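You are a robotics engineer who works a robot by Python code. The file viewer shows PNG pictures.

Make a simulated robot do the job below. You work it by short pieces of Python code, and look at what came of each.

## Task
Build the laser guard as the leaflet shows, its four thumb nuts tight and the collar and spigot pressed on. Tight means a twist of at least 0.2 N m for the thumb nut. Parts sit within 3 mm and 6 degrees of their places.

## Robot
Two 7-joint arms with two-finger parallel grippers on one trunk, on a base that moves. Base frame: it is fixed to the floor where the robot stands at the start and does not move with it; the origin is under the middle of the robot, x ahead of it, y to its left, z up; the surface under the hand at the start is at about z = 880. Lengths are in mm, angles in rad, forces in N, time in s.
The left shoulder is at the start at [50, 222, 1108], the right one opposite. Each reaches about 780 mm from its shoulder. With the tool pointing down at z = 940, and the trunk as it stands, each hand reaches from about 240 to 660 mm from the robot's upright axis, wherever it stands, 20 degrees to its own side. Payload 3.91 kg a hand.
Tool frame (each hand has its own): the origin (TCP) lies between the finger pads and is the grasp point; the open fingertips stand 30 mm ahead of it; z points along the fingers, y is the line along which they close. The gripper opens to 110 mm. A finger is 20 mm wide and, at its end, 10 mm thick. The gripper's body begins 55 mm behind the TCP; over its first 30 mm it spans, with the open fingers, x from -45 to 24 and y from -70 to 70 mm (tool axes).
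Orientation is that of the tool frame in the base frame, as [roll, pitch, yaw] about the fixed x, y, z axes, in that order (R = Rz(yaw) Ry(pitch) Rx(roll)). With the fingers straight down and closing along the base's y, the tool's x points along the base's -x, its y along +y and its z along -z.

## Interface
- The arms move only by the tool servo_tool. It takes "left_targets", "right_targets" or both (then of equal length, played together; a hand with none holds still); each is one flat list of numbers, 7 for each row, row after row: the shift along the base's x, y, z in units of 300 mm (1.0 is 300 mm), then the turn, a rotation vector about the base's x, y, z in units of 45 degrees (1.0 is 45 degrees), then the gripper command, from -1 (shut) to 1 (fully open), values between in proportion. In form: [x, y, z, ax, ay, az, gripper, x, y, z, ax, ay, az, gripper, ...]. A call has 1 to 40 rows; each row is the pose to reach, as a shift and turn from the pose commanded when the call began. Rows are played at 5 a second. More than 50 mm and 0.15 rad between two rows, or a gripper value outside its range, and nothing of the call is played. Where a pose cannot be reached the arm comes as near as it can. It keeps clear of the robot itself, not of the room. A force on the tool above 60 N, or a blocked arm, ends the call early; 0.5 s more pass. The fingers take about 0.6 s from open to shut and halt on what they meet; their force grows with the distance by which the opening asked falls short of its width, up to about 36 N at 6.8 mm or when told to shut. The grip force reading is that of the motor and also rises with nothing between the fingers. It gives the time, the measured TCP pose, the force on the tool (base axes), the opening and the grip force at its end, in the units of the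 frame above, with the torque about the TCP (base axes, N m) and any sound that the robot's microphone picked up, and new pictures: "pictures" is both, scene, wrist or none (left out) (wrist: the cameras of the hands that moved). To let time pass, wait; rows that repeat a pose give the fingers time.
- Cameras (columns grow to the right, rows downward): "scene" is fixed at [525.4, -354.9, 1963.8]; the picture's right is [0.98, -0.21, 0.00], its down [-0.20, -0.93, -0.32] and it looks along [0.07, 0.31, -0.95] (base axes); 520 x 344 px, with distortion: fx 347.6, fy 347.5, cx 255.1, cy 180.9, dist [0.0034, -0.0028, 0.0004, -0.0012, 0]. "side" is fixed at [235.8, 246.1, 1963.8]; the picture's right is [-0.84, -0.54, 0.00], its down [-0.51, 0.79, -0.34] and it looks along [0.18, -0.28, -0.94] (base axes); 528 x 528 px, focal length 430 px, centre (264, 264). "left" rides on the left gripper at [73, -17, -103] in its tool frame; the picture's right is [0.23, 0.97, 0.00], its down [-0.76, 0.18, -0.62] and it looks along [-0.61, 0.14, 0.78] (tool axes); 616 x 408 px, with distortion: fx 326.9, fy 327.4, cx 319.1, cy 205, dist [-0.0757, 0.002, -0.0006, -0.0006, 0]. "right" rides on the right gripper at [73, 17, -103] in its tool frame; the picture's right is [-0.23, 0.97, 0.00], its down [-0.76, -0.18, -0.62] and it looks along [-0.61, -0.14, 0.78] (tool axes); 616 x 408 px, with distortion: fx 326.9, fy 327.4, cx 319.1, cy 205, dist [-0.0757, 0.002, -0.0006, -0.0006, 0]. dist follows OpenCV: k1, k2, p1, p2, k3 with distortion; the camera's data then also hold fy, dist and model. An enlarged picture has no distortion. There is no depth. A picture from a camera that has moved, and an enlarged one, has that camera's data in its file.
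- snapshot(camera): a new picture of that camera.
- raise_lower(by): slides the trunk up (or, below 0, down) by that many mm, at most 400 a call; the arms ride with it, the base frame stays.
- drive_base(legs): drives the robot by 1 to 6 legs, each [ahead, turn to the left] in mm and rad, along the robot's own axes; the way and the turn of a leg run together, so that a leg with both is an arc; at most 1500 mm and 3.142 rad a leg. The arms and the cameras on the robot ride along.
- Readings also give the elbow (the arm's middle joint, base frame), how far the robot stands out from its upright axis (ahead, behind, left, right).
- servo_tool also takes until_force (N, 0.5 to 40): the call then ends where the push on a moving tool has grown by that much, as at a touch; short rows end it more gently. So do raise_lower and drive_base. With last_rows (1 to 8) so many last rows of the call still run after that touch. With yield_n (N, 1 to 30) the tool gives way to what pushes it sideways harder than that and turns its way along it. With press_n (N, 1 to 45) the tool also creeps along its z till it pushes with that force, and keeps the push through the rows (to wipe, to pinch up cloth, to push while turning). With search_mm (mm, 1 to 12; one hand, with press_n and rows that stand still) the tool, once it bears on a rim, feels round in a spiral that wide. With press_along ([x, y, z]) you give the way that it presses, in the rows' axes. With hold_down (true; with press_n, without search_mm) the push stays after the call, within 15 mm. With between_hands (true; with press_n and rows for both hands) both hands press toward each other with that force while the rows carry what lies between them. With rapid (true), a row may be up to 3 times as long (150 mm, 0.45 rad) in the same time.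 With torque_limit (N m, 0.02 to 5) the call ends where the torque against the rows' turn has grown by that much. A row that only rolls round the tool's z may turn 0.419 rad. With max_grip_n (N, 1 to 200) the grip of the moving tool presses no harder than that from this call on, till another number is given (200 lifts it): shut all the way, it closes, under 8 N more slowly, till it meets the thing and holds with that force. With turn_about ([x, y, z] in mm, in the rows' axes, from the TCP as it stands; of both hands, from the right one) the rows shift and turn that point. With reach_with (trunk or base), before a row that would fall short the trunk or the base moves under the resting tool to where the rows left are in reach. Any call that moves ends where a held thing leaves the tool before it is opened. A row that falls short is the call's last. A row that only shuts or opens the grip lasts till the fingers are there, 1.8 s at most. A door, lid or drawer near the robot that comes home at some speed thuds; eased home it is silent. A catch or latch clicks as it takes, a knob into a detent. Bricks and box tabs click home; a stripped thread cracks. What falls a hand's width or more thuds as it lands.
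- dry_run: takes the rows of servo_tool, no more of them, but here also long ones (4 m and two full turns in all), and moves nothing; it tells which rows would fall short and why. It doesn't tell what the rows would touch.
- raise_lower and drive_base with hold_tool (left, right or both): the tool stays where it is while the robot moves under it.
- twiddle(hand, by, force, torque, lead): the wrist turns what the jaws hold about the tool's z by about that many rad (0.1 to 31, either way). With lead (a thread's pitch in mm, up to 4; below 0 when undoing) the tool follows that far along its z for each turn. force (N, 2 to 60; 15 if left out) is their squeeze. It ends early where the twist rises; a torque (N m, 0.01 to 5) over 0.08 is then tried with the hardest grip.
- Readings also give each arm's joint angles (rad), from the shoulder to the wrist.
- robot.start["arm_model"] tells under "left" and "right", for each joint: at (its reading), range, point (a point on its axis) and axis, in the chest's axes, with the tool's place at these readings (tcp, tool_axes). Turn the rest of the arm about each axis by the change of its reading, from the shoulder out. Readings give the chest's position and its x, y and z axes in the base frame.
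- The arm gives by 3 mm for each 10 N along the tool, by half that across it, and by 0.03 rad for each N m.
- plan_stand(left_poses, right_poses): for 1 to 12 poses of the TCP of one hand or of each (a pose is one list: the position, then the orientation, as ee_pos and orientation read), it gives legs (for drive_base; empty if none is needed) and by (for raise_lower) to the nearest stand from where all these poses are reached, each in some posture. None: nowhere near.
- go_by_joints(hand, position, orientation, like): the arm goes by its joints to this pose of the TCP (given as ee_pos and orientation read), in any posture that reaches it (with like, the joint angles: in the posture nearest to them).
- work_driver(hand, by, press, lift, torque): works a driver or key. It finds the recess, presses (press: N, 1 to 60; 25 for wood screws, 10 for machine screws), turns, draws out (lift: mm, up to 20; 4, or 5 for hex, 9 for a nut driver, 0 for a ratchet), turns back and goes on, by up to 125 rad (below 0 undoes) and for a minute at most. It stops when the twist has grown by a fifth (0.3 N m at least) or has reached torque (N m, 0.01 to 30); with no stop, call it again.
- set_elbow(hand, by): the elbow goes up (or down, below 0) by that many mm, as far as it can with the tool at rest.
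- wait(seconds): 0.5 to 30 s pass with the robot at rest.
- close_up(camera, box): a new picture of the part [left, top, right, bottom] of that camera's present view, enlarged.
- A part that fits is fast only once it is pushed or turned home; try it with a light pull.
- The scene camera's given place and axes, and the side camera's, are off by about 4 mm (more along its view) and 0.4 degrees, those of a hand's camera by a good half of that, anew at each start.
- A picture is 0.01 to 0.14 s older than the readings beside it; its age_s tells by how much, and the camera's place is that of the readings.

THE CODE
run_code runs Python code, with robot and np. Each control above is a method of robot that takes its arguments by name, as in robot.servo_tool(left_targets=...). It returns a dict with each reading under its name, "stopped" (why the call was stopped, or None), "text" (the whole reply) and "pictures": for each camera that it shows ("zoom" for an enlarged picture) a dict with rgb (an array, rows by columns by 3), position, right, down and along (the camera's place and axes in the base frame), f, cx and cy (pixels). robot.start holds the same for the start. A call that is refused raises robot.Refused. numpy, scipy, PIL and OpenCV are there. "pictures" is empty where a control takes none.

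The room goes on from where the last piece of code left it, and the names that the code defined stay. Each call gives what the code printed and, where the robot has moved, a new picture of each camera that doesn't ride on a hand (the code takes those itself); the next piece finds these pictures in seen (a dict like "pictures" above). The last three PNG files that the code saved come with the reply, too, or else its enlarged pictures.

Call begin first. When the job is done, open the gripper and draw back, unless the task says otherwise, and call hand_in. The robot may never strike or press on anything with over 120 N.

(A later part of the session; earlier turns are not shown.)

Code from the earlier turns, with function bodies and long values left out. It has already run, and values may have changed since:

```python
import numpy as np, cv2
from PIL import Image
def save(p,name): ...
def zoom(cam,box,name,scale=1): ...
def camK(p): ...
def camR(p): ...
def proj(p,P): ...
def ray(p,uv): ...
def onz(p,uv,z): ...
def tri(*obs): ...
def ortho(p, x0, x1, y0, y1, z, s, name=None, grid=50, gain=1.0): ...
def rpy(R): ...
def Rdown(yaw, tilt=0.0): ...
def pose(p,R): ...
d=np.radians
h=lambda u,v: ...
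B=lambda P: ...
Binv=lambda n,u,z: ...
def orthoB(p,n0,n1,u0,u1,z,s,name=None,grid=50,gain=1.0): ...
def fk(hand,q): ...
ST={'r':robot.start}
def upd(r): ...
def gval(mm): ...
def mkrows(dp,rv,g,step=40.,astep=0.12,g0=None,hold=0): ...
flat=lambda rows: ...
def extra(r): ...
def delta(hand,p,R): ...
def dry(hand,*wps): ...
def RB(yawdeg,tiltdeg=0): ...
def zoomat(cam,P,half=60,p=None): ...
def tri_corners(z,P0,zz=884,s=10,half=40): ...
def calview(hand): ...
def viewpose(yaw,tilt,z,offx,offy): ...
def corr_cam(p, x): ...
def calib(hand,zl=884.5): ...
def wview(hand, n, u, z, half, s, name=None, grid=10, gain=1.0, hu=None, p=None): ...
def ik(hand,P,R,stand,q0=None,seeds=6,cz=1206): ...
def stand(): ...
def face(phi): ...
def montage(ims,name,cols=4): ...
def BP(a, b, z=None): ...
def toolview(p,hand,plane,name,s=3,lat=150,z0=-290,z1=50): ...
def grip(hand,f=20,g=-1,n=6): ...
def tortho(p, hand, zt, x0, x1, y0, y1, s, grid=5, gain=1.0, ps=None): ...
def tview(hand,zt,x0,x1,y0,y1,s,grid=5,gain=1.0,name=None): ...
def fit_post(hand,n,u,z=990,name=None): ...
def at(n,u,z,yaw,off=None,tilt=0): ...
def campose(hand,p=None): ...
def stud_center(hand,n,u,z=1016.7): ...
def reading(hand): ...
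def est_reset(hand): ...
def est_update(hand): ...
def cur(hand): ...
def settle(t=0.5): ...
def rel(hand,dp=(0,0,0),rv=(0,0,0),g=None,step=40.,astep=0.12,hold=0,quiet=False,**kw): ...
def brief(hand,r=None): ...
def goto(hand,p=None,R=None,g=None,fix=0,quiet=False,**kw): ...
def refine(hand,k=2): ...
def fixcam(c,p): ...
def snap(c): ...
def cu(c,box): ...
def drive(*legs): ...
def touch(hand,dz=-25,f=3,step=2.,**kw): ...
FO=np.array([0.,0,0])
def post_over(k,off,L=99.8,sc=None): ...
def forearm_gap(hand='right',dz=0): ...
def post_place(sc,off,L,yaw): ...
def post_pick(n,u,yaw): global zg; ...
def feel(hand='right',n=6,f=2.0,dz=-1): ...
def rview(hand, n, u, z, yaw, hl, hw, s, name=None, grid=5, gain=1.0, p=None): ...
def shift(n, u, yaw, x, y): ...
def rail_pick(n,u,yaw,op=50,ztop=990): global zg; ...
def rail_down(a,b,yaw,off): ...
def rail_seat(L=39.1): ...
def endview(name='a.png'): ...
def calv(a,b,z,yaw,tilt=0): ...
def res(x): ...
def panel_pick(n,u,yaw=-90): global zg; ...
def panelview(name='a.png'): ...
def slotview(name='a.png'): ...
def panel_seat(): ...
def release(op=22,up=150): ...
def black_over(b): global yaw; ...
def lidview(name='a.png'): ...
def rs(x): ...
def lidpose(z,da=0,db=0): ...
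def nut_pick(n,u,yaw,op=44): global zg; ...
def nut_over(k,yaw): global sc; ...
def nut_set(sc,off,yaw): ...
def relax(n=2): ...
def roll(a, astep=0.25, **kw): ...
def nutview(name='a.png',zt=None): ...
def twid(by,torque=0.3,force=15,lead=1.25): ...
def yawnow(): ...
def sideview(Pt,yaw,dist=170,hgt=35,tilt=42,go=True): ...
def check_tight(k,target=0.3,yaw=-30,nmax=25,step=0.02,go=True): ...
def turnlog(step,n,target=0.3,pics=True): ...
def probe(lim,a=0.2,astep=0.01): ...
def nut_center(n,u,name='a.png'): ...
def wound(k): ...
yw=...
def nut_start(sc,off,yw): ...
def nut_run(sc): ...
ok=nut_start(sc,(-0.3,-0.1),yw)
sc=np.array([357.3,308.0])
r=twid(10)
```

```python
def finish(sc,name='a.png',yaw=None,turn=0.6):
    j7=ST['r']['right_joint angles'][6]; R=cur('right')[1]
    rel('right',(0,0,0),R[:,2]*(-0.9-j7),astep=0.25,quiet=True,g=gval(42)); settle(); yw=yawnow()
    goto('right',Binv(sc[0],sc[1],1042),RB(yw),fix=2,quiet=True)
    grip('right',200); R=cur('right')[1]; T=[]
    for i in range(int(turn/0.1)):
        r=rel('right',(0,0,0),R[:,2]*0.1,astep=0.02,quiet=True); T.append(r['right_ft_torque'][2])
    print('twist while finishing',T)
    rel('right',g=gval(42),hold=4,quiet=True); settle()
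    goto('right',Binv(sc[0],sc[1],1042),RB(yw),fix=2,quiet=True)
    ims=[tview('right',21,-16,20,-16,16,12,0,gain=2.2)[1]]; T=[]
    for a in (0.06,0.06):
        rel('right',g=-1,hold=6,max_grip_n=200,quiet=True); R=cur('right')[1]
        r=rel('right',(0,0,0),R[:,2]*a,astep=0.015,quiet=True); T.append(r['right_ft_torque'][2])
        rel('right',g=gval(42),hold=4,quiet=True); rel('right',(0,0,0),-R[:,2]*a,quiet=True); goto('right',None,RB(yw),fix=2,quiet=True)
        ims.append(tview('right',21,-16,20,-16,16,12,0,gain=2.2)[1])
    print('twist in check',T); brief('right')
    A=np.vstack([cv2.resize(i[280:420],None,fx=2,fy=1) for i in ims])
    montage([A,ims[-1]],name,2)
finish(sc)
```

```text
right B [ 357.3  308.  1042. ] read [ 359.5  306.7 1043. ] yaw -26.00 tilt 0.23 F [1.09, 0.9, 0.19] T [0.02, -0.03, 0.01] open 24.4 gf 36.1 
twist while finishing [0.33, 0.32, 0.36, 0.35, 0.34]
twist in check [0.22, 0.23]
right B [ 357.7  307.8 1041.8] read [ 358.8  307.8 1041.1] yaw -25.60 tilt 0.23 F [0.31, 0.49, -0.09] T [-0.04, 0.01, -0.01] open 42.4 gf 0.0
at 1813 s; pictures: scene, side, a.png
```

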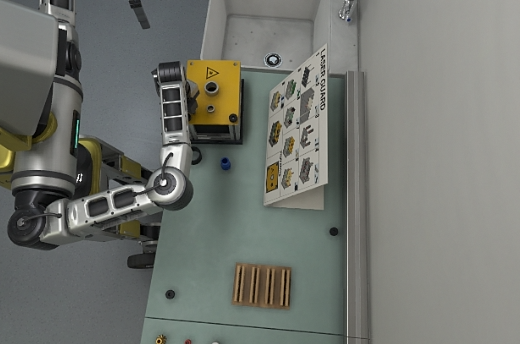

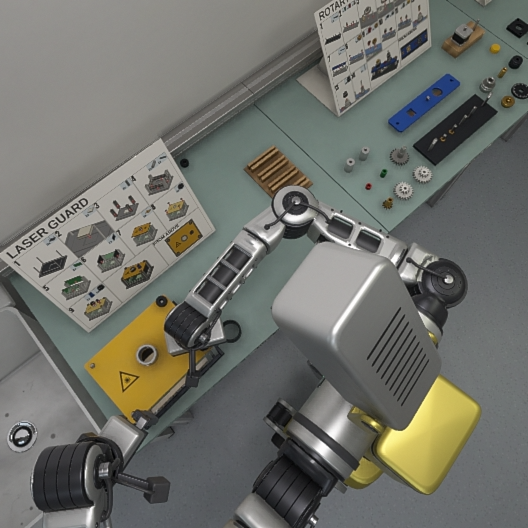

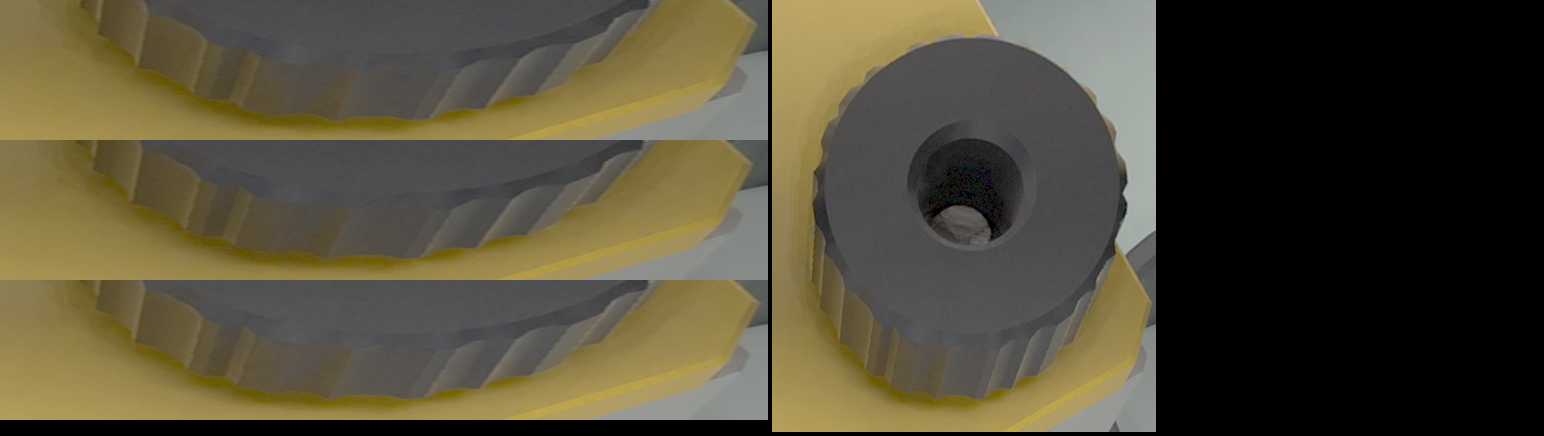

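```python
rel('right',(0,0,70),quiet=True); settle()
t=dry('right',(Binv(400,50,1110),RB(-20)),(Binv(358,-199,1040),RB(0)),(Binv(360,-199,912),RB(0))); print(t)
if t.startswith('every'):
    goto('right',Binv(400,50,1110),RB(-20),quiet=True); goto('right',Binv(358,-199,1040),RB(0),quiet=True); goto('right',Binv(358,-199,990),RB(0)); refine('right',1)
    nc=nut_center(360,-199,'b.png'); print(nc)
    if np.hypot(nc[0]-360.3,nc[1]+199.5)<3 and nut_pick(nc[0],nc[1],0):
        goto('right',Binv(430,30,1120),RB(-20),quiet=True)
        face(50)
        yw=wound('NL'); print(yw); nut_over('NL',yw); print(ST['r']['right_joint angles'],ST['r']['trunk travel left (down, up)'])
```

```text
every row is in reach
right B [ 357.8 -199.   989.8] read [ 358.2 -199.4  989.3] yaw 0.12 tilt 0.15 F [0.13, 0.08, 0.59] T [-0.03, -0.01, 0.03] open 42.4 gf 0.1 
(np.float64(361.25), np.float64(-200.58333333333334))
right B [ 361.4 -200.5  912.8] read [ 361.8 -200.3  912.8] yaw -0.16 tilt 0.15 F [-0.3, -0.31, 0.64] T [-0.01, 0.01, 0.01] open 44.5 gf 0.0 
right B [ 361.4 -200.5  912.8] read [ 361.5 -200.4  912.9] yaw -0.22 tilt 0.25 F [-0.14, -0.2, -0.16] T [-0.01, 0.0, -0.03] open 25.1 gf 17.4 
stand [ 37.3 127.9  50.3] stop: None
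73.75784872395153
right B [ 342.3  507.2 1085. ] read [ 342.   506.5 1085. ] yaw 73.59 tilt 0.19 F [0.24, 0.37, -0.49] T [0.02, -0.01, -0.02] open 25.1 gf 17.2 
stud [342.25 507.24] [343.1875 507.5   ]
[1.686, 0.117, -1.47, 1.223, -1.499, 1.719, -2.433] [-437.0, 45.0]
at 1854 s; pictures: scene, side, b.png, a.png
```

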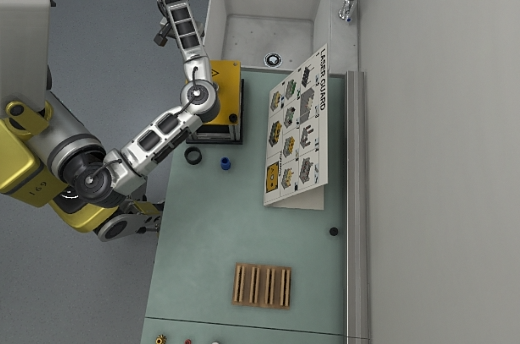

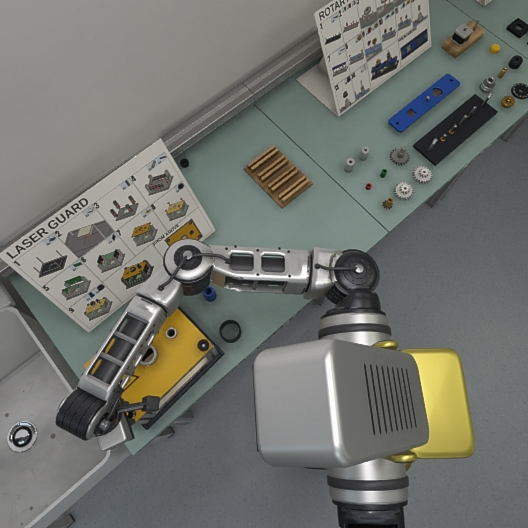

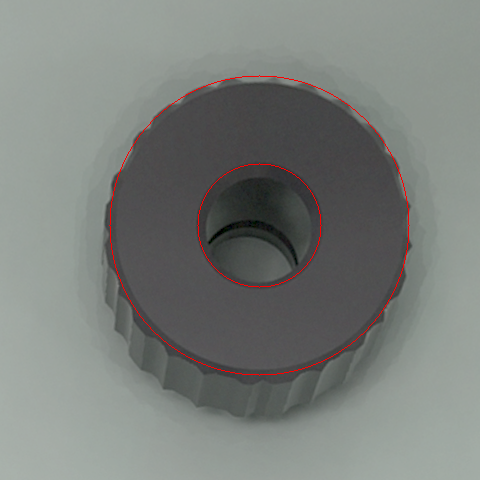

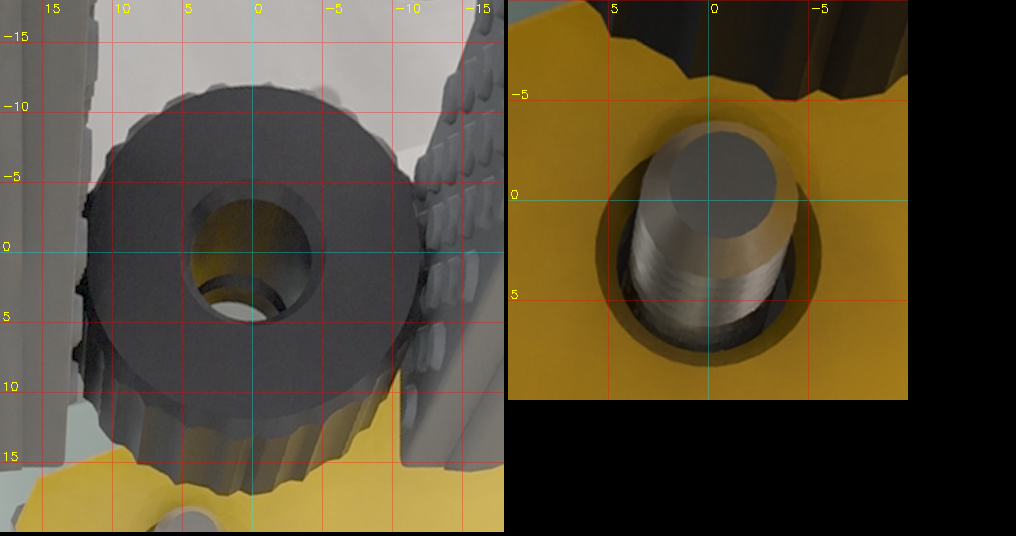

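```python
def nut_run(sc):
    rel('right',g=gval(38),hold=3,quiet=True,max_grip_n=200); settle()
    for z,by in ((1046.3,12),(1044.0,20),(1042.3,10)):
        j7=ST['r']['right_joint angles'][6]; R=cur('right')[1]
        rel('right',(0,0,0),R[:,2]*(-0.9-j7),astep=0.25,quiet=True); settle()
        goto('right',Binv(sc[0],sc[1],z),RB(yawnow()),fix=2,quiet=True)
        r=twid(by,torque=0.3)
        if 'stopped:' in r['text']: break
    return r
ok=nut_start(sc,(-0.1,0),yw); print(ok)
if ok:
    r=nut_run(sc)
    if 'rose to the torque' in r['text']: finish((342.7,507.4))
    else: nutview()
```

```text
right B [ 343.2  507.4 1051.8] read [ 343.3  508.2 1051.8] yaw 74.10 tilt 0.25 F [0.19, 0.24, -0.14] T [0.0, 0.02, 0.01] open 25.1 gf 17.7 
   >> stopped in row 5 (right hand): the force on the tool changed by as much as was asked; the commanded pose now lies on the row's line, as far along as the tool got
right B [ 341.9  507.4 1049.2] read [ 342.3  507.4 1048.9] yaw 74.10 tilt 0.27 F [-1.0, -0.24, 0.16] T [0.03, 0.05, -0.01] open 24.8 gf 17.8 
right B [ 341.9  507.4 1047.2] read [ 342.3  507.4 1048.9] yaw 74.16 tilt 0.23 F [-2.51, 0.53, 3.61] T [0.01, 0.04, 0.0] open 24.8 gf 16.7 
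nut bottom 1014.3942336837279 1016.0899290475461
right B [ 341.4  507.4 1047.2] read [ 342.3  507.4 1048.9] yaw 74.04 tilt 0.19 F [-2.57, -0.17, 3.41] T [-0.04, 0.04, -0.01] open 24.8 gf 17.7 
right B [ 342.   507.6 1048.7] read [ 342.2  507.6 1048.4] yaw -72.13 tilt 0.15 F [-2.26, 0.44, 3.47] T [0.0, 0.06, 0.01] open 24.8 gf 17.4 
   j7 0.115
right B [ 341.3  507.2 1047.7] read [ 342.2  507.2 1047.8] yaw 141.42 tilt 0.07 F [-2.61, 0.6, 2.73] T [0.02, -0.02, 0.01] open 24.8 gf 17.3 
   j7 2.672
right B [ 341.3  507.2 1051.3] read [ 342.2  507.2 1047.8] yaw 141.42 tilt 0.11 F [-3.08, 1.16, -2.77] T [0.01, 0.05, 0.02] open 24.8 gf 17.2 
True
   >> fingers rolled: 12.008 | strokes: 5
right B [ 342.6  506.7 1042.5] read [ 342.6  507.6 1042.7] yaw -162.31 tilt 0.76 F [-0.04, 0.04, -0.4] T [0.0, -0.03, 0.02] open 39.0 gf 0.1 
   j7 1.691 clock 1922.9
   >> fingers rolled: 10.018 | strokes: 7 | stopped: it turns too hard, or the strokes slip, at about 0.29 N m
right B [ 341.3  507.7 1042.4] read [ 342.   507.4 1042.6] yaw -58.66 tilt 1.04 F [0.63, -0.43, -0.02] T [0.01, -0.03, 0.03] open 39.3 gf 0.1 
   j7 -0.112 clock 1983.7
at 1984 s; pictures: scene, side, a.png
```

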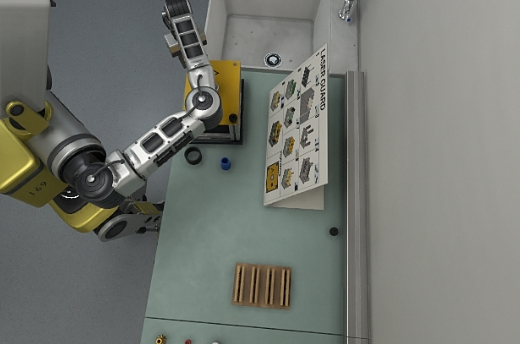

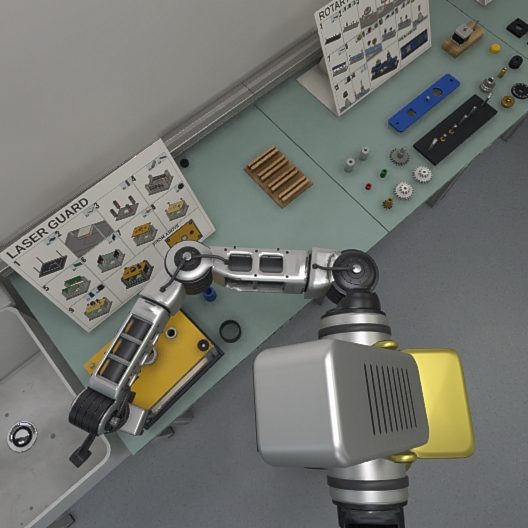

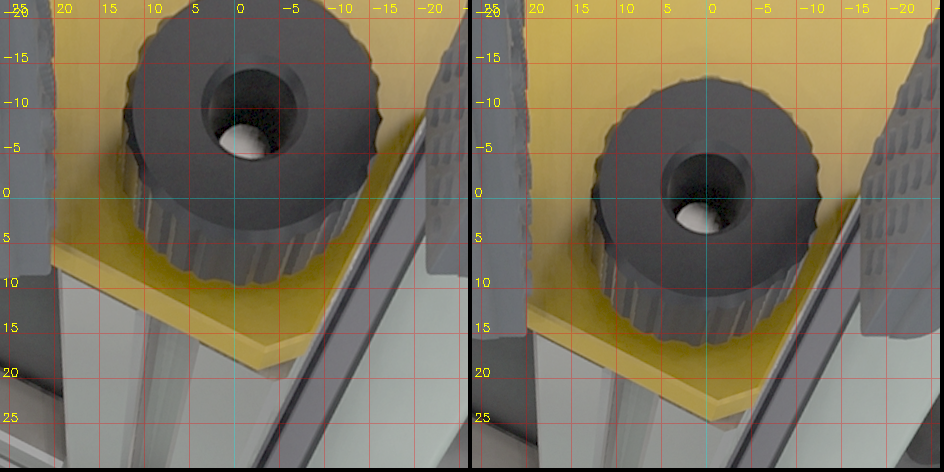

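```python
finish((342.2,507.4),turn=0.85)
rel('right',(0,0,80),quiet=True); settle()
```

```text
right B [ 342.2  507.4 1042. ] read [ 343.1  507.6 1041.8] yaw -13.06 tilt 0.31 F [0.15, -0.38, -0.04] T [0.03, -0.03, 0.02] open 24.1 gf 35.8 
twist while finishing [0.31, 0.33, 0.38, 0.35, 0.36, 0.37, 0.27, 0.25]
twist in check [0.2, 0.23]
right B [ 342.3  507.2 1042.1] read [ 343.   506.1 1042.3] yaw -13.40 tilt 0.31 F [-0.19, 0.44, 0.1] T [-0.01, 0.0, 0.01] open 42.5 gf 0.0
at 2025 s; pictures: scene, side, a.png
```

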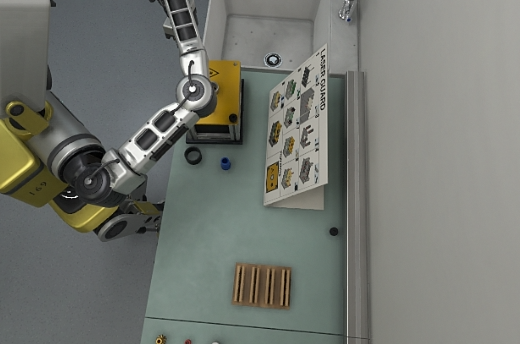

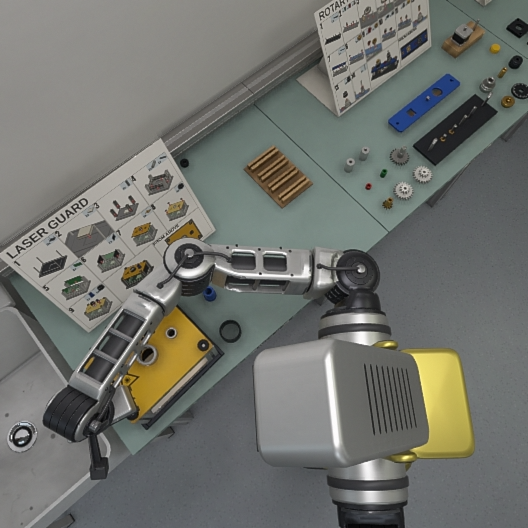

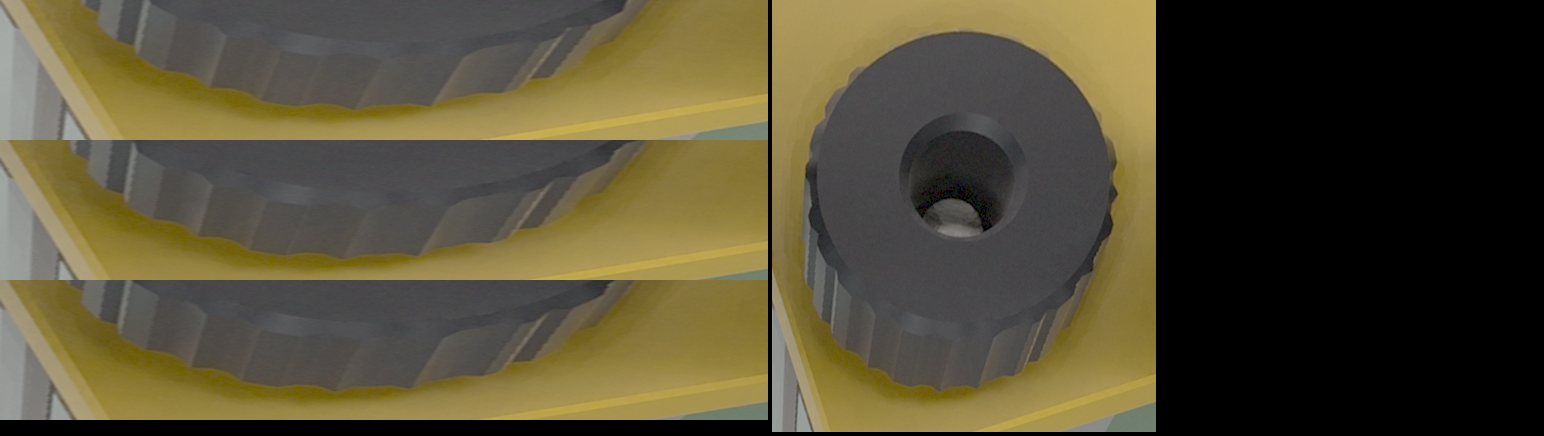

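```python
goto('right',Binv(400,330,1140),RB(-20),quiet=True)
r=upd(robot.raise_lower(by=25)); extra(r); est_reset('right'); est_reset('left'); settle()
n0,u0,ph=stand(); drive(((84-n0)/np.cos(d(ph)),0))
wps=[(Binv(540,120,1140),RB(-30)),(Binv(640,-30,1120),RB(-30)),(Binv(825,0,1060),RB(-8)),(Binv(828,20,990),RB(-8))]
t=dry('right',*wps,(Binv(833,25,912),RB(-8))); print(t)
if t.startswith('every'):
    for w in wps: goto('right',*w,quiet=True,step=25)
    refine('right',1); brief('right'); print('elbow',B(np.array(ST['r']['right_elbow'])))
    nc=nut_center(832,25,'a.png'); print(nc); save(snap('right'),'b.png')
```

```text
stand [ 84.4 183.   50.2] stop: None
every row is in reach
right B [828.1  19.8 990.4] read [828.5  19.6 990.4] yaw -8.01 tilt 0.36 F [0.44, -0.09, -0.35] T [0.0, -0.01, 0.0] open 42.5 gf 0.1 
elbow [ 548.7  -58.6 1199.1]
(np.float64(833.5), np.float64(25.5))
at 2042 s; pictures: scene, side, a.png, b.png
```

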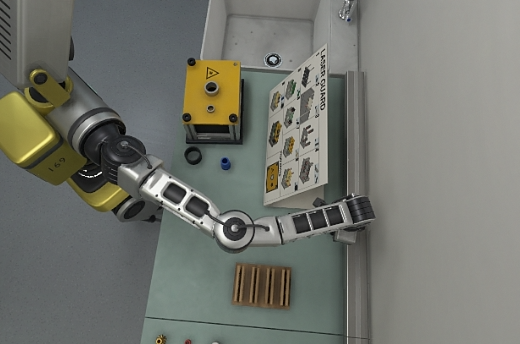

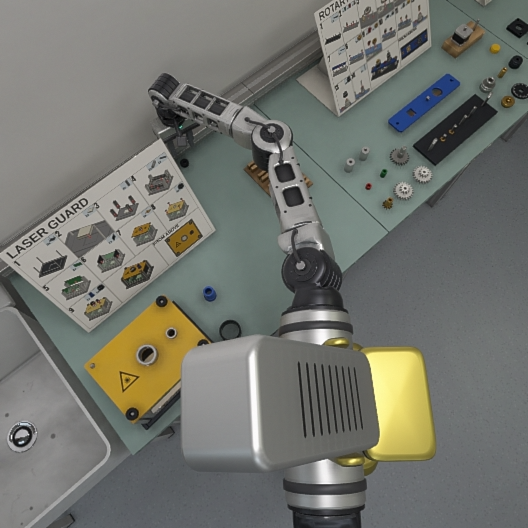

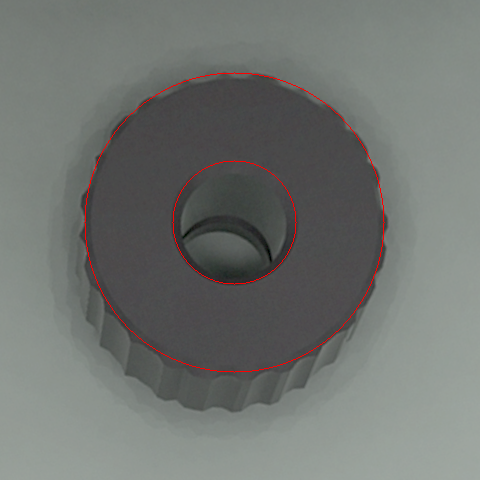

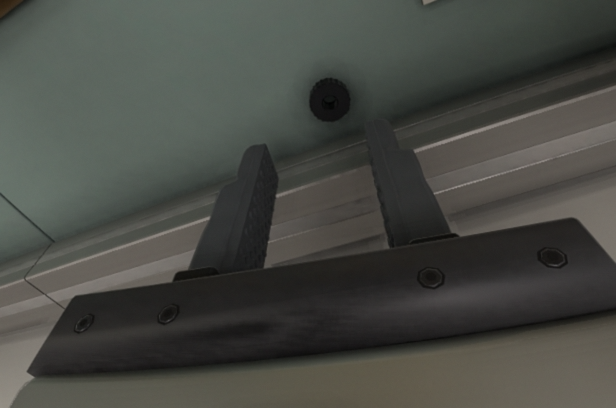

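```python
if nut_pick(nc[0],nc[1],-8,op=40):
    goto('right',Binv(815,-15,1010),RB(-15),quiet=True,step=20)
    for w in [(Binv(640,-40,1120),RB(-30)),(Binv(520,120,1140),RB(-30)),(BP(70,100,1130),RB(0))]: goto('right',*w,quiet=True,step=30)
    yw=wound('FL'); print(yw); nut_over('FL',yw); print(ST['r']['right_joint angles'],ST['r']['trunk travel left (down, up)'])
```

```text
right B [833.4  25.5 912.7] read [832.8  25.  912.9] yaw -7.96 tilt 0.06 F [0.25, 0.21, -0.01] T [0.0, 0.03, 0.02] open 39.7 gf 0.0 
right B [833.4  25.5 912.7] read [832.8  24.9 912.9] yaw -7.96 tilt 0.06 F [-0.09, -0.05, -0.07] T [0.0, 0.01, -0.03] open 25.0 gf 16.9 
65.15286447768538
right B [ 481.8  517.8 1085. ] read [ 482.1  516.9 1085.7] yaw 65.28 tilt 0.23 F [-0.08, -0.33, 0.25] T [-0.02, -0.03, -0.01] open 24.8 gf 20.9 
stud [481.85 517.85] [481.5    517.6875]
[1.611, 0.377, -1.445, 1.333, -1.566, 1.719, -2.447] [-462.0, 21.0]
at 2078 s; pictures: scene, side, a.png
```

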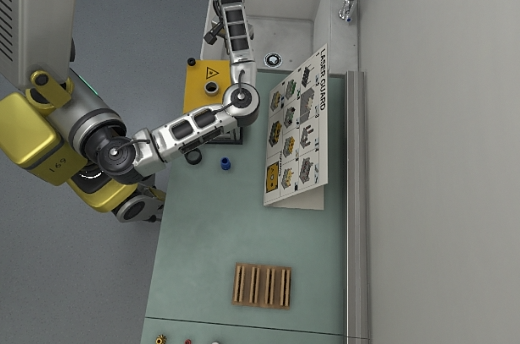

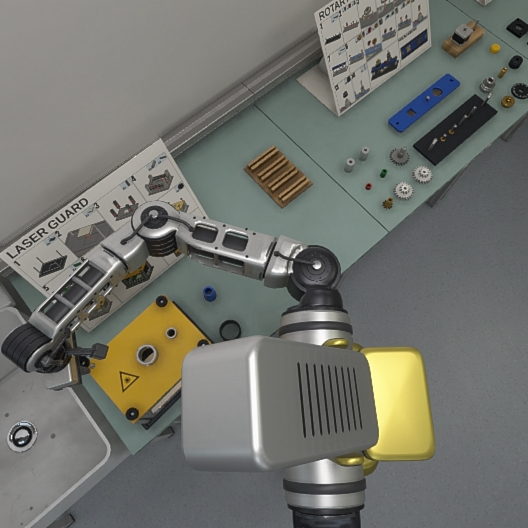

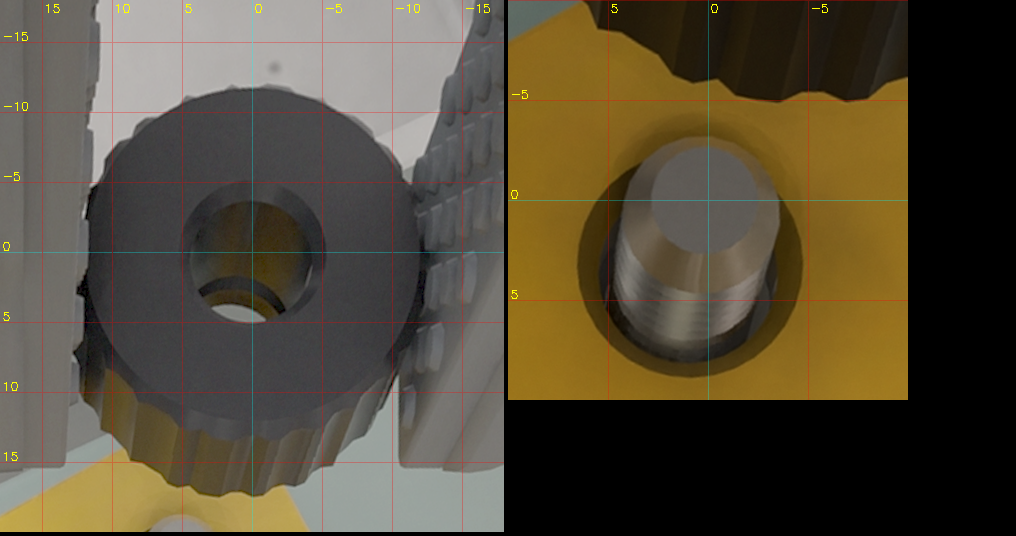

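```python
ok=nut_start(sc,(0,-0.1),yw); print(ok)
if ok:
    r=nut_run(sc)
    if 'rose to the torque' in r['text'] or 'turns too hard' in r['text']: finish((481.6,517.7),turn=0.85)
    else: nutview()
```

```text
right B [ 481.4  517.7 1051.7] read [ 481.4  516.5 1052.6] yaw 65.16 tilt 0.59 F [0.43, 0.53, 0.3] T [-0.01, 0.02, -0.01] open 24.8 gf 20.9 
   >> stopped in row 6 (right hand): the force on the tool changed by as much as was asked; the commanded pose now lies on the row's line, as far along as the tool got
right B [ 480.7  517.8 1048.5] read [ 481.1  517.6 1048.3] yaw 65.28 tilt 0.67 F [0.73, 0.15, 0.74] T [-0.1, -0.09, 0.03] open 24.8 gf 21.1 
right B [ 480.7  517.8 1046.5] read [ 481.   517.6 1048.2] yaw 65.28 tilt 0.84 F [3.14, -0.04, 3.85] T [-0.1, -0.09, 0.04] open 24.8 gf 20.6 
nut bottom 1013.7748726777139 1015.518137940736
right B [ 481.2  518.  1046.5] read [ 481.1  517.6 1048.2] yaw 65.39 tilt 0.77 F [0.99, -0.39, 3.8] T [-0.12, -0.1, -0.02] open 24.8 gf 20.9 
right B [ 482.1  517.9 1048.8] read [ 481.9  516.4 1049.3] yaw -81.47 tilt 1.03 F [0.62, 0.36, 2.79] T [0.01, 0.01, 0.06] open 24.8 gf 20.5 
   j7 0.133
right B [ 481.3  517.  1047. ] read [ 482.5  517.2 1047.1] yaw 132.60 tilt 1.08 F [0.45, 0.27, 3.16] T [-0.01, -0.02, 0.04] open 24.8 gf 21.0 
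   j7 2.67
right B [ 481.3  517.  1048.8] read [ 482.6  517.2 1047.2] yaw 133.00 tilt 1.16 F [-0.11, 0.1, -2.62] T [0.01, 0.03, -0.03] open 24.8 gf 21.2 
True
   >> fingers rolled: 12.008 | strokes: 5
right B [ 481.6  517.6 1042.2] read [ 482.   517.4 1042.3] yaw 189.21 tilt 0.64 F [0.03, -0.27, 0.1] T [0.03, 0.03, -0.01] open 38.8 gf 0.0 
   j7 1.672 clock 2144.0
   >> fingers rolled: 8.482 | strokes: 6 | stopped: the twist at the wrist rose to the torque asked for
right B [ 481.   517.8 1043.4] read [ 480.9  518.5 1043.5] yaw 184.45 tilt 0.25 F [0.15, 0.01, -0.07] T [-0.01, -0.02, 0.0] open 39.6 gf 0.1 
   j7 1.754 clock 2193.8
right B [ 481.6  517.7 1042. ] read [ 481.7  518.4 1040.6] yaw -23.60 tilt 0.19 F [0.81, -2.4, -0.02] T [0.02, -0.05, -0.03] open 24.9 gf 35.5 
twist while finishing [0.25, 0.2, 0.28, 0.35, 0.23, 0.35, 0.33, 0.34]
twist in check [0.31, 0.34]
right B [ 481.5  517.4 1041.8] read [ 483.2  516.8 1042.1] yaw -23.60 tilt 0.34 F [0.01, 0.23, 0.07] T [0.02, 0.01, -0.02] open 42.6 gf 0.1
at 2235 s; pictures: scene, side, a.png
```

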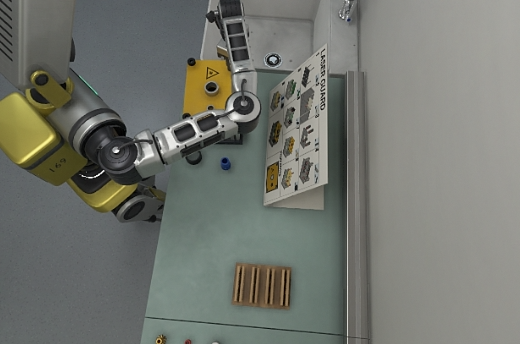

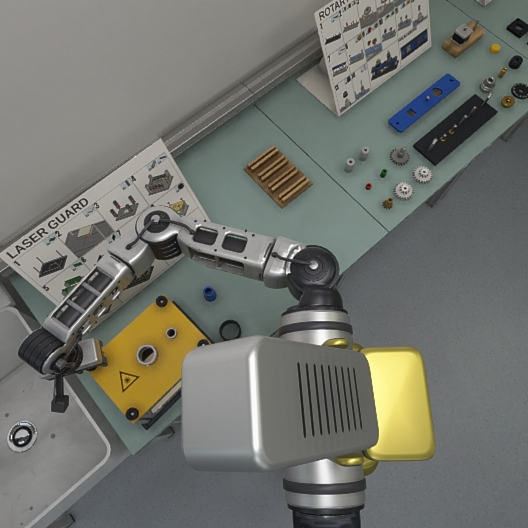

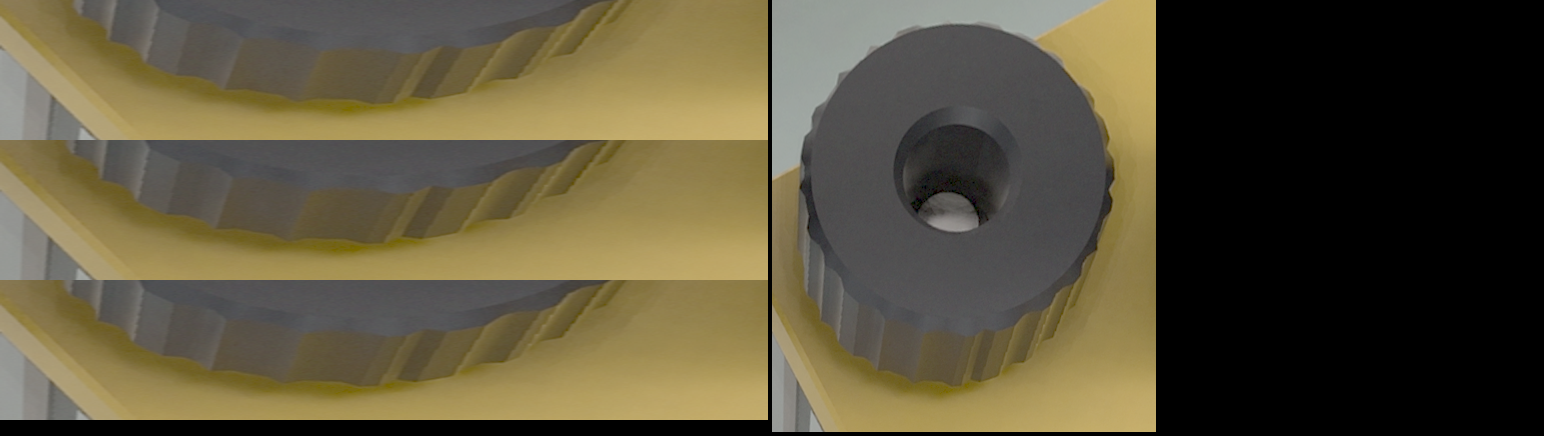

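```python
rel('right',(0,0,90),quiet=True); settle()
goto('right',Binv(430,330,1150),RB(-10),quiet=True)
drive((-75,0)); face(32)
goto('right',Binv(480,330,1170),RB(-5,25),g=1)
p=snap('right'); 
def leafpt(s_,t_):
    # s_: 0..1 from the left edge to the right, t_: 0..1 from the foot to the top
    return Binv(600.6+8.8*s_+152*t_,507.7-419.5*s_,882+257*t_)
z=zoomat('right',leafpt(0.13,0.17),70,p); Image.fromarray(np.rot90(z['rgb'],2)).resize((924,616),Image.LANCZOS).save('b.png')
goto('right',Binv(400,190,1090),RB(35),g=1); refine('right',1)
p=snap('right')
z1=zoomat('right',Binv(360,243,895),62,p); z2=zoomat('right',Binv(470,220,900),52,p)
montage([cv2.LUT(np.asarray(zz['rgb']).astype(np.uint8),(255*(np.arange(256)/255)**(1/1.8)).astype(np.uint8)) for zz in (z1,z2)],'a.png',2)
```

```text
stand [ 37.8 128.4  50.2] stop: None
stand [ 36.3 127.4  32. ] stop: None
right B [ 479.4  330.5 1169.4] read [ 480.   329.6 1168.9] yaw -4.92 tilt 24.98 F [-0.23, 0.01, -0.16] T [-0.02, -0.02, 0.02] open 109.6 gf 0.0 
right B [ 400.6  189.  1090.2] read [ 401.1  188.6 1089.8] yaw 34.91 tilt 0.16 F [-0.28, -0.34, 0.15] T [0.01, -0.01, 0.02] open 109.6 gf 0.2
at 2249 s; pictures: scene, side, b.png, a.png
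```

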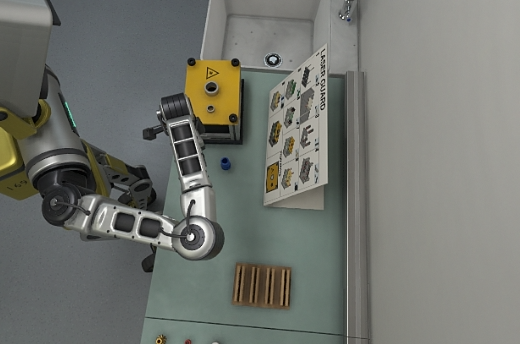

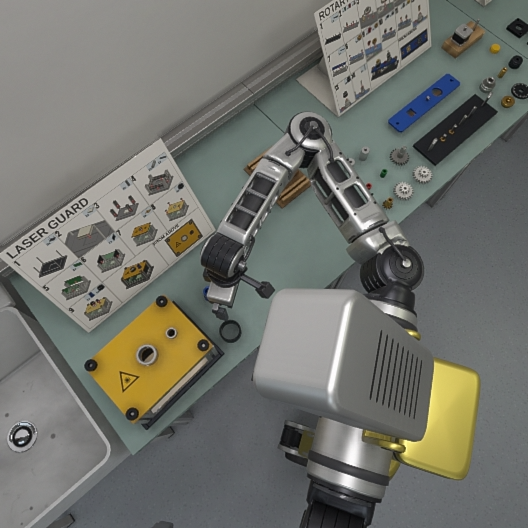

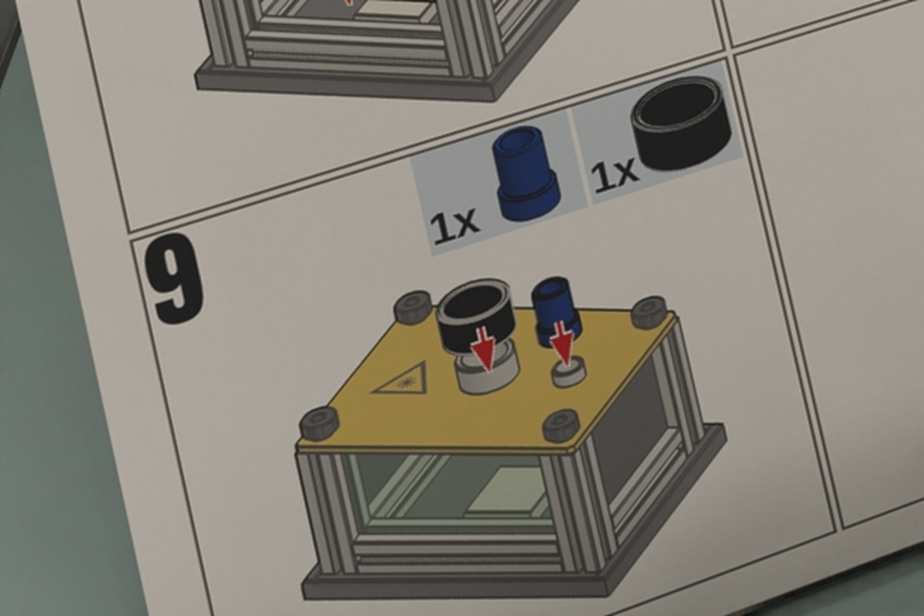

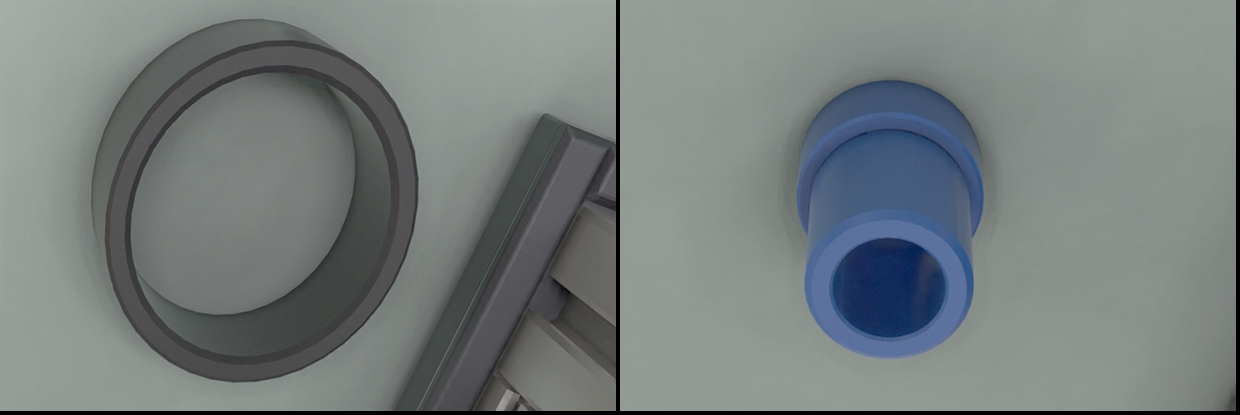

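```python
print(cur('right'))
```

```text
(array([ 437.62627044,   67.06096249, 1090.36962917]), array([[-0.9493592 , -0.3141862 ,  0.00203352],
       [-0.31417845,  0.94935784,  0.0034039 ],
       [-0.003     ,  0.00259264, -0.99999214]]))
at 2249 s; pictures: none, as the robot has not moved
```

```python
print(FO)
print(dry('right',at(380,215,1090,35),at(370,225,1075,60),at(360,240,1075,90),at(360,240,925,90)))
p=snap('right'); save(p,'/tmp/a.png')
z1,i1=wview('right',360,243,905,50,6,grid=10,p=p)
z2,i2=wview('right',470,220,920,50,6,grid=10,p=p)
montage([i1,i2],'/tmp/b.png',2)
```

```text
[0. 0. 0.]
every row is in reach
at 2249 s; pictures: scene, side, a.png, b.png
```

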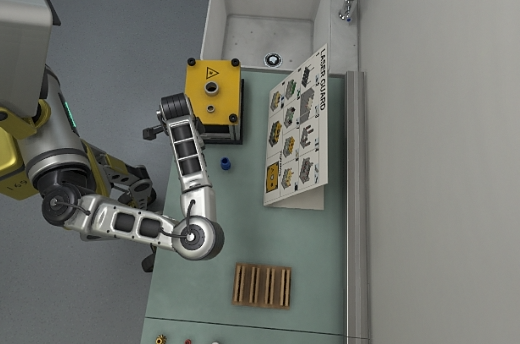

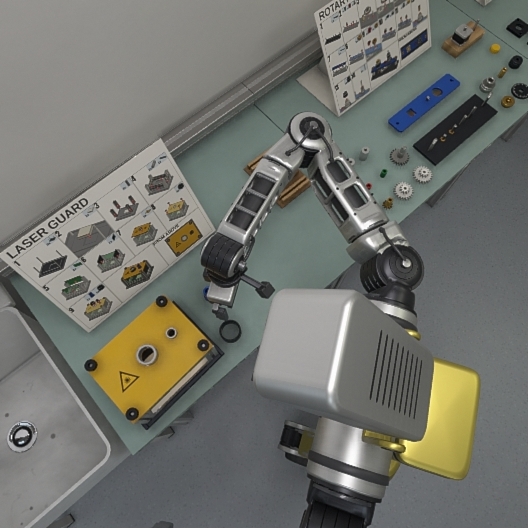

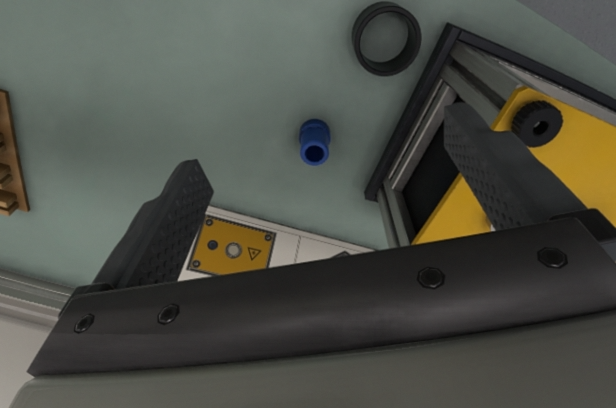

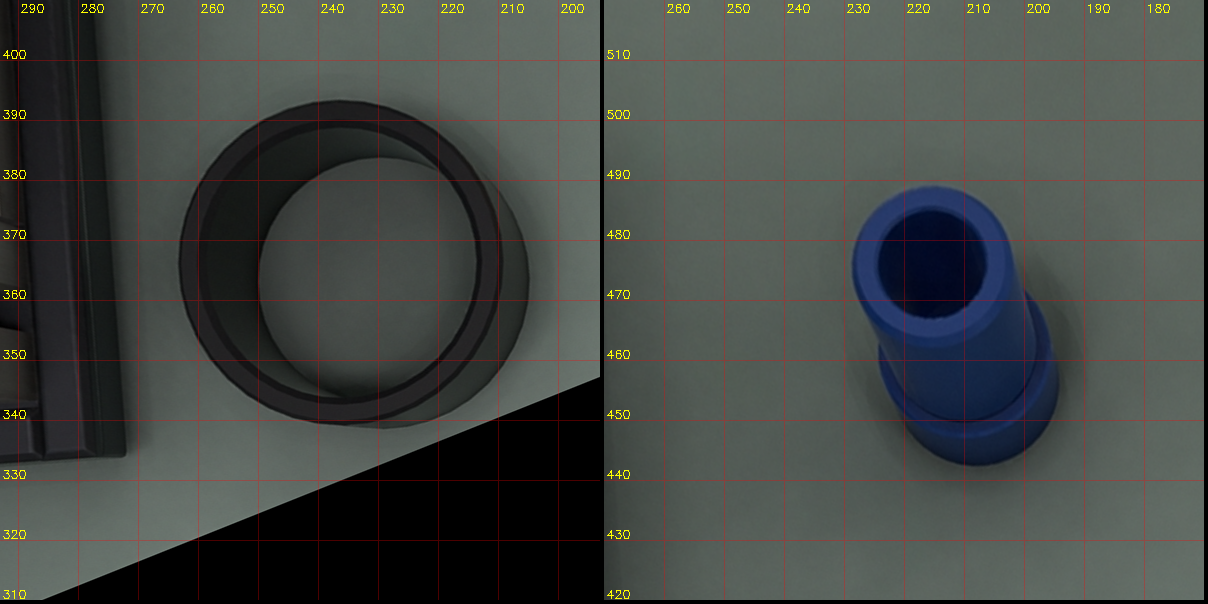

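```python
C1,S1=z1,z2
r=goto('right',*at(410,205,1070,90),fix=1); refine('right',1)
p=snap('right'); save(p,'/tmp/a.png')
C2,i1=wview('right',364,236,905,40,7,grid=10,p=p,gain=1.5)
S2,i2=wview('right',474,215,920,40,7,grid=10,p=p,gain=1.3)
montage([i1,i2],'/tmp/b.png',2)
z=cu('side',[70,190,210,330]); save(z,'/tmp/c.png')
print(B(C1['position']),B(C2['position']))
```

```text
right B [ 410.  205. 1070.] read [ 409.8  204.4 1070.1] yaw 90.32 tilt 0.27 F [0.06, -0.2, 0.06] T [-0.02, 0.0, 0.01] open 109.6 gf 0.1 
[ 332.7  161.8 1188.2] [ 394.   134.8 1168.6]
at 2255 s; pictures: scene, side, a.png, b.png, c.png
```

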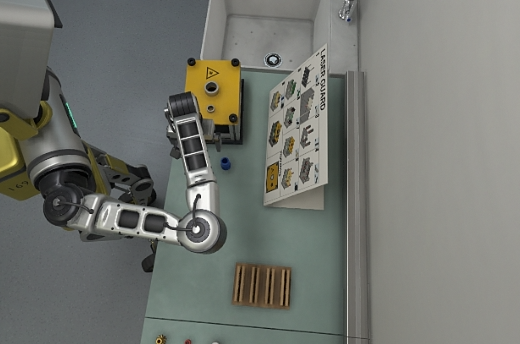

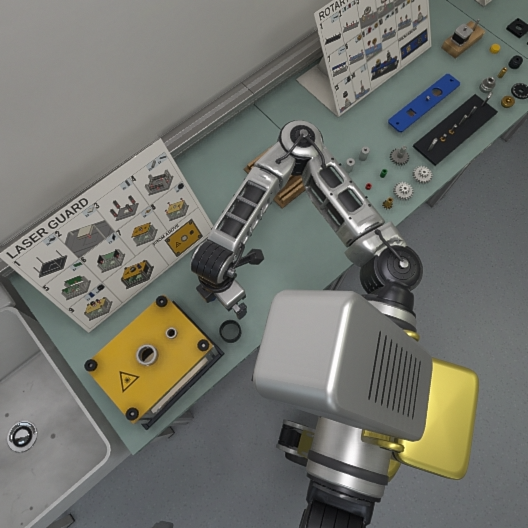

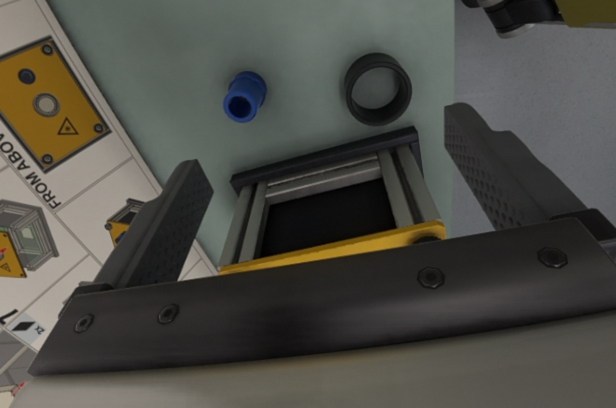

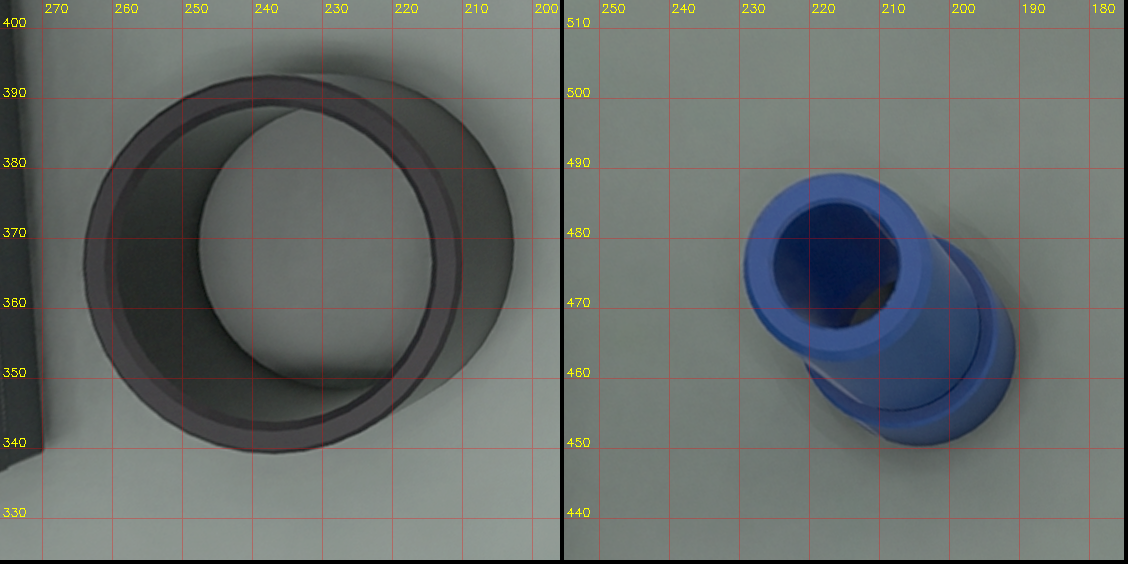

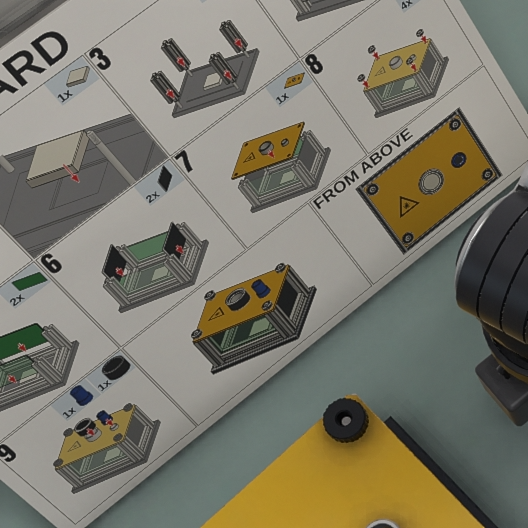

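```python
c0=BP(0,0); c1=BP(0,-68); print(c0,c1)
print(dry('right',at(410,205,1110,90),at(c1[0],c1[1],1110,90),at(c0[0],c0[1],1110,90),at(c0[0],c0[1],1040,90),at(c1[0],c1[1],1040,90)))
r=goto('right',*at(410,205,1110,90),quiet=True)
r=goto('right',*at(c0[0],c0[1],1100,90),fix=1); refine('right',2); brief('right')
p=snap('right'); save(p,'/tmp/a.png')
Bg1,i1=wview('right',c0[0],c0[1],1029,32,9,grid=5,p=p,gain=1.0)
Sm1,i2=wview('right',c1[0],c1[1],1020,32,9,grid=5,p=p,gain=1.0)
montage([i1,i2],'/tmp/b.png',2)
print(B(Bg1['position']))
```

```text
[419.6275908  412.83093614] [424.78064861 345.0264673 ]
every row is in reach
right B [ 419.6  412.8 1100. ] read [ 421.5  413.4 1100.4] yaw 89.86 tilt 0.26 F [0.16, 0.04, 0.01] T [-0.01, -0.02, 0.0] open 109.6 gf 0.0 
right B [ 419.2  413.3 1099.9] read [ 420.2  413.3 1100.3] yaw 89.86 tilt 0.26 F [0.21, 0.26, 0.09] T [-0.04, -0.01, -0.01] open 109.6 gf 0.1 
[ 403.2  342.5 1197.9]
at 2263 s; pictures: scene, side, a.png, b.png
```

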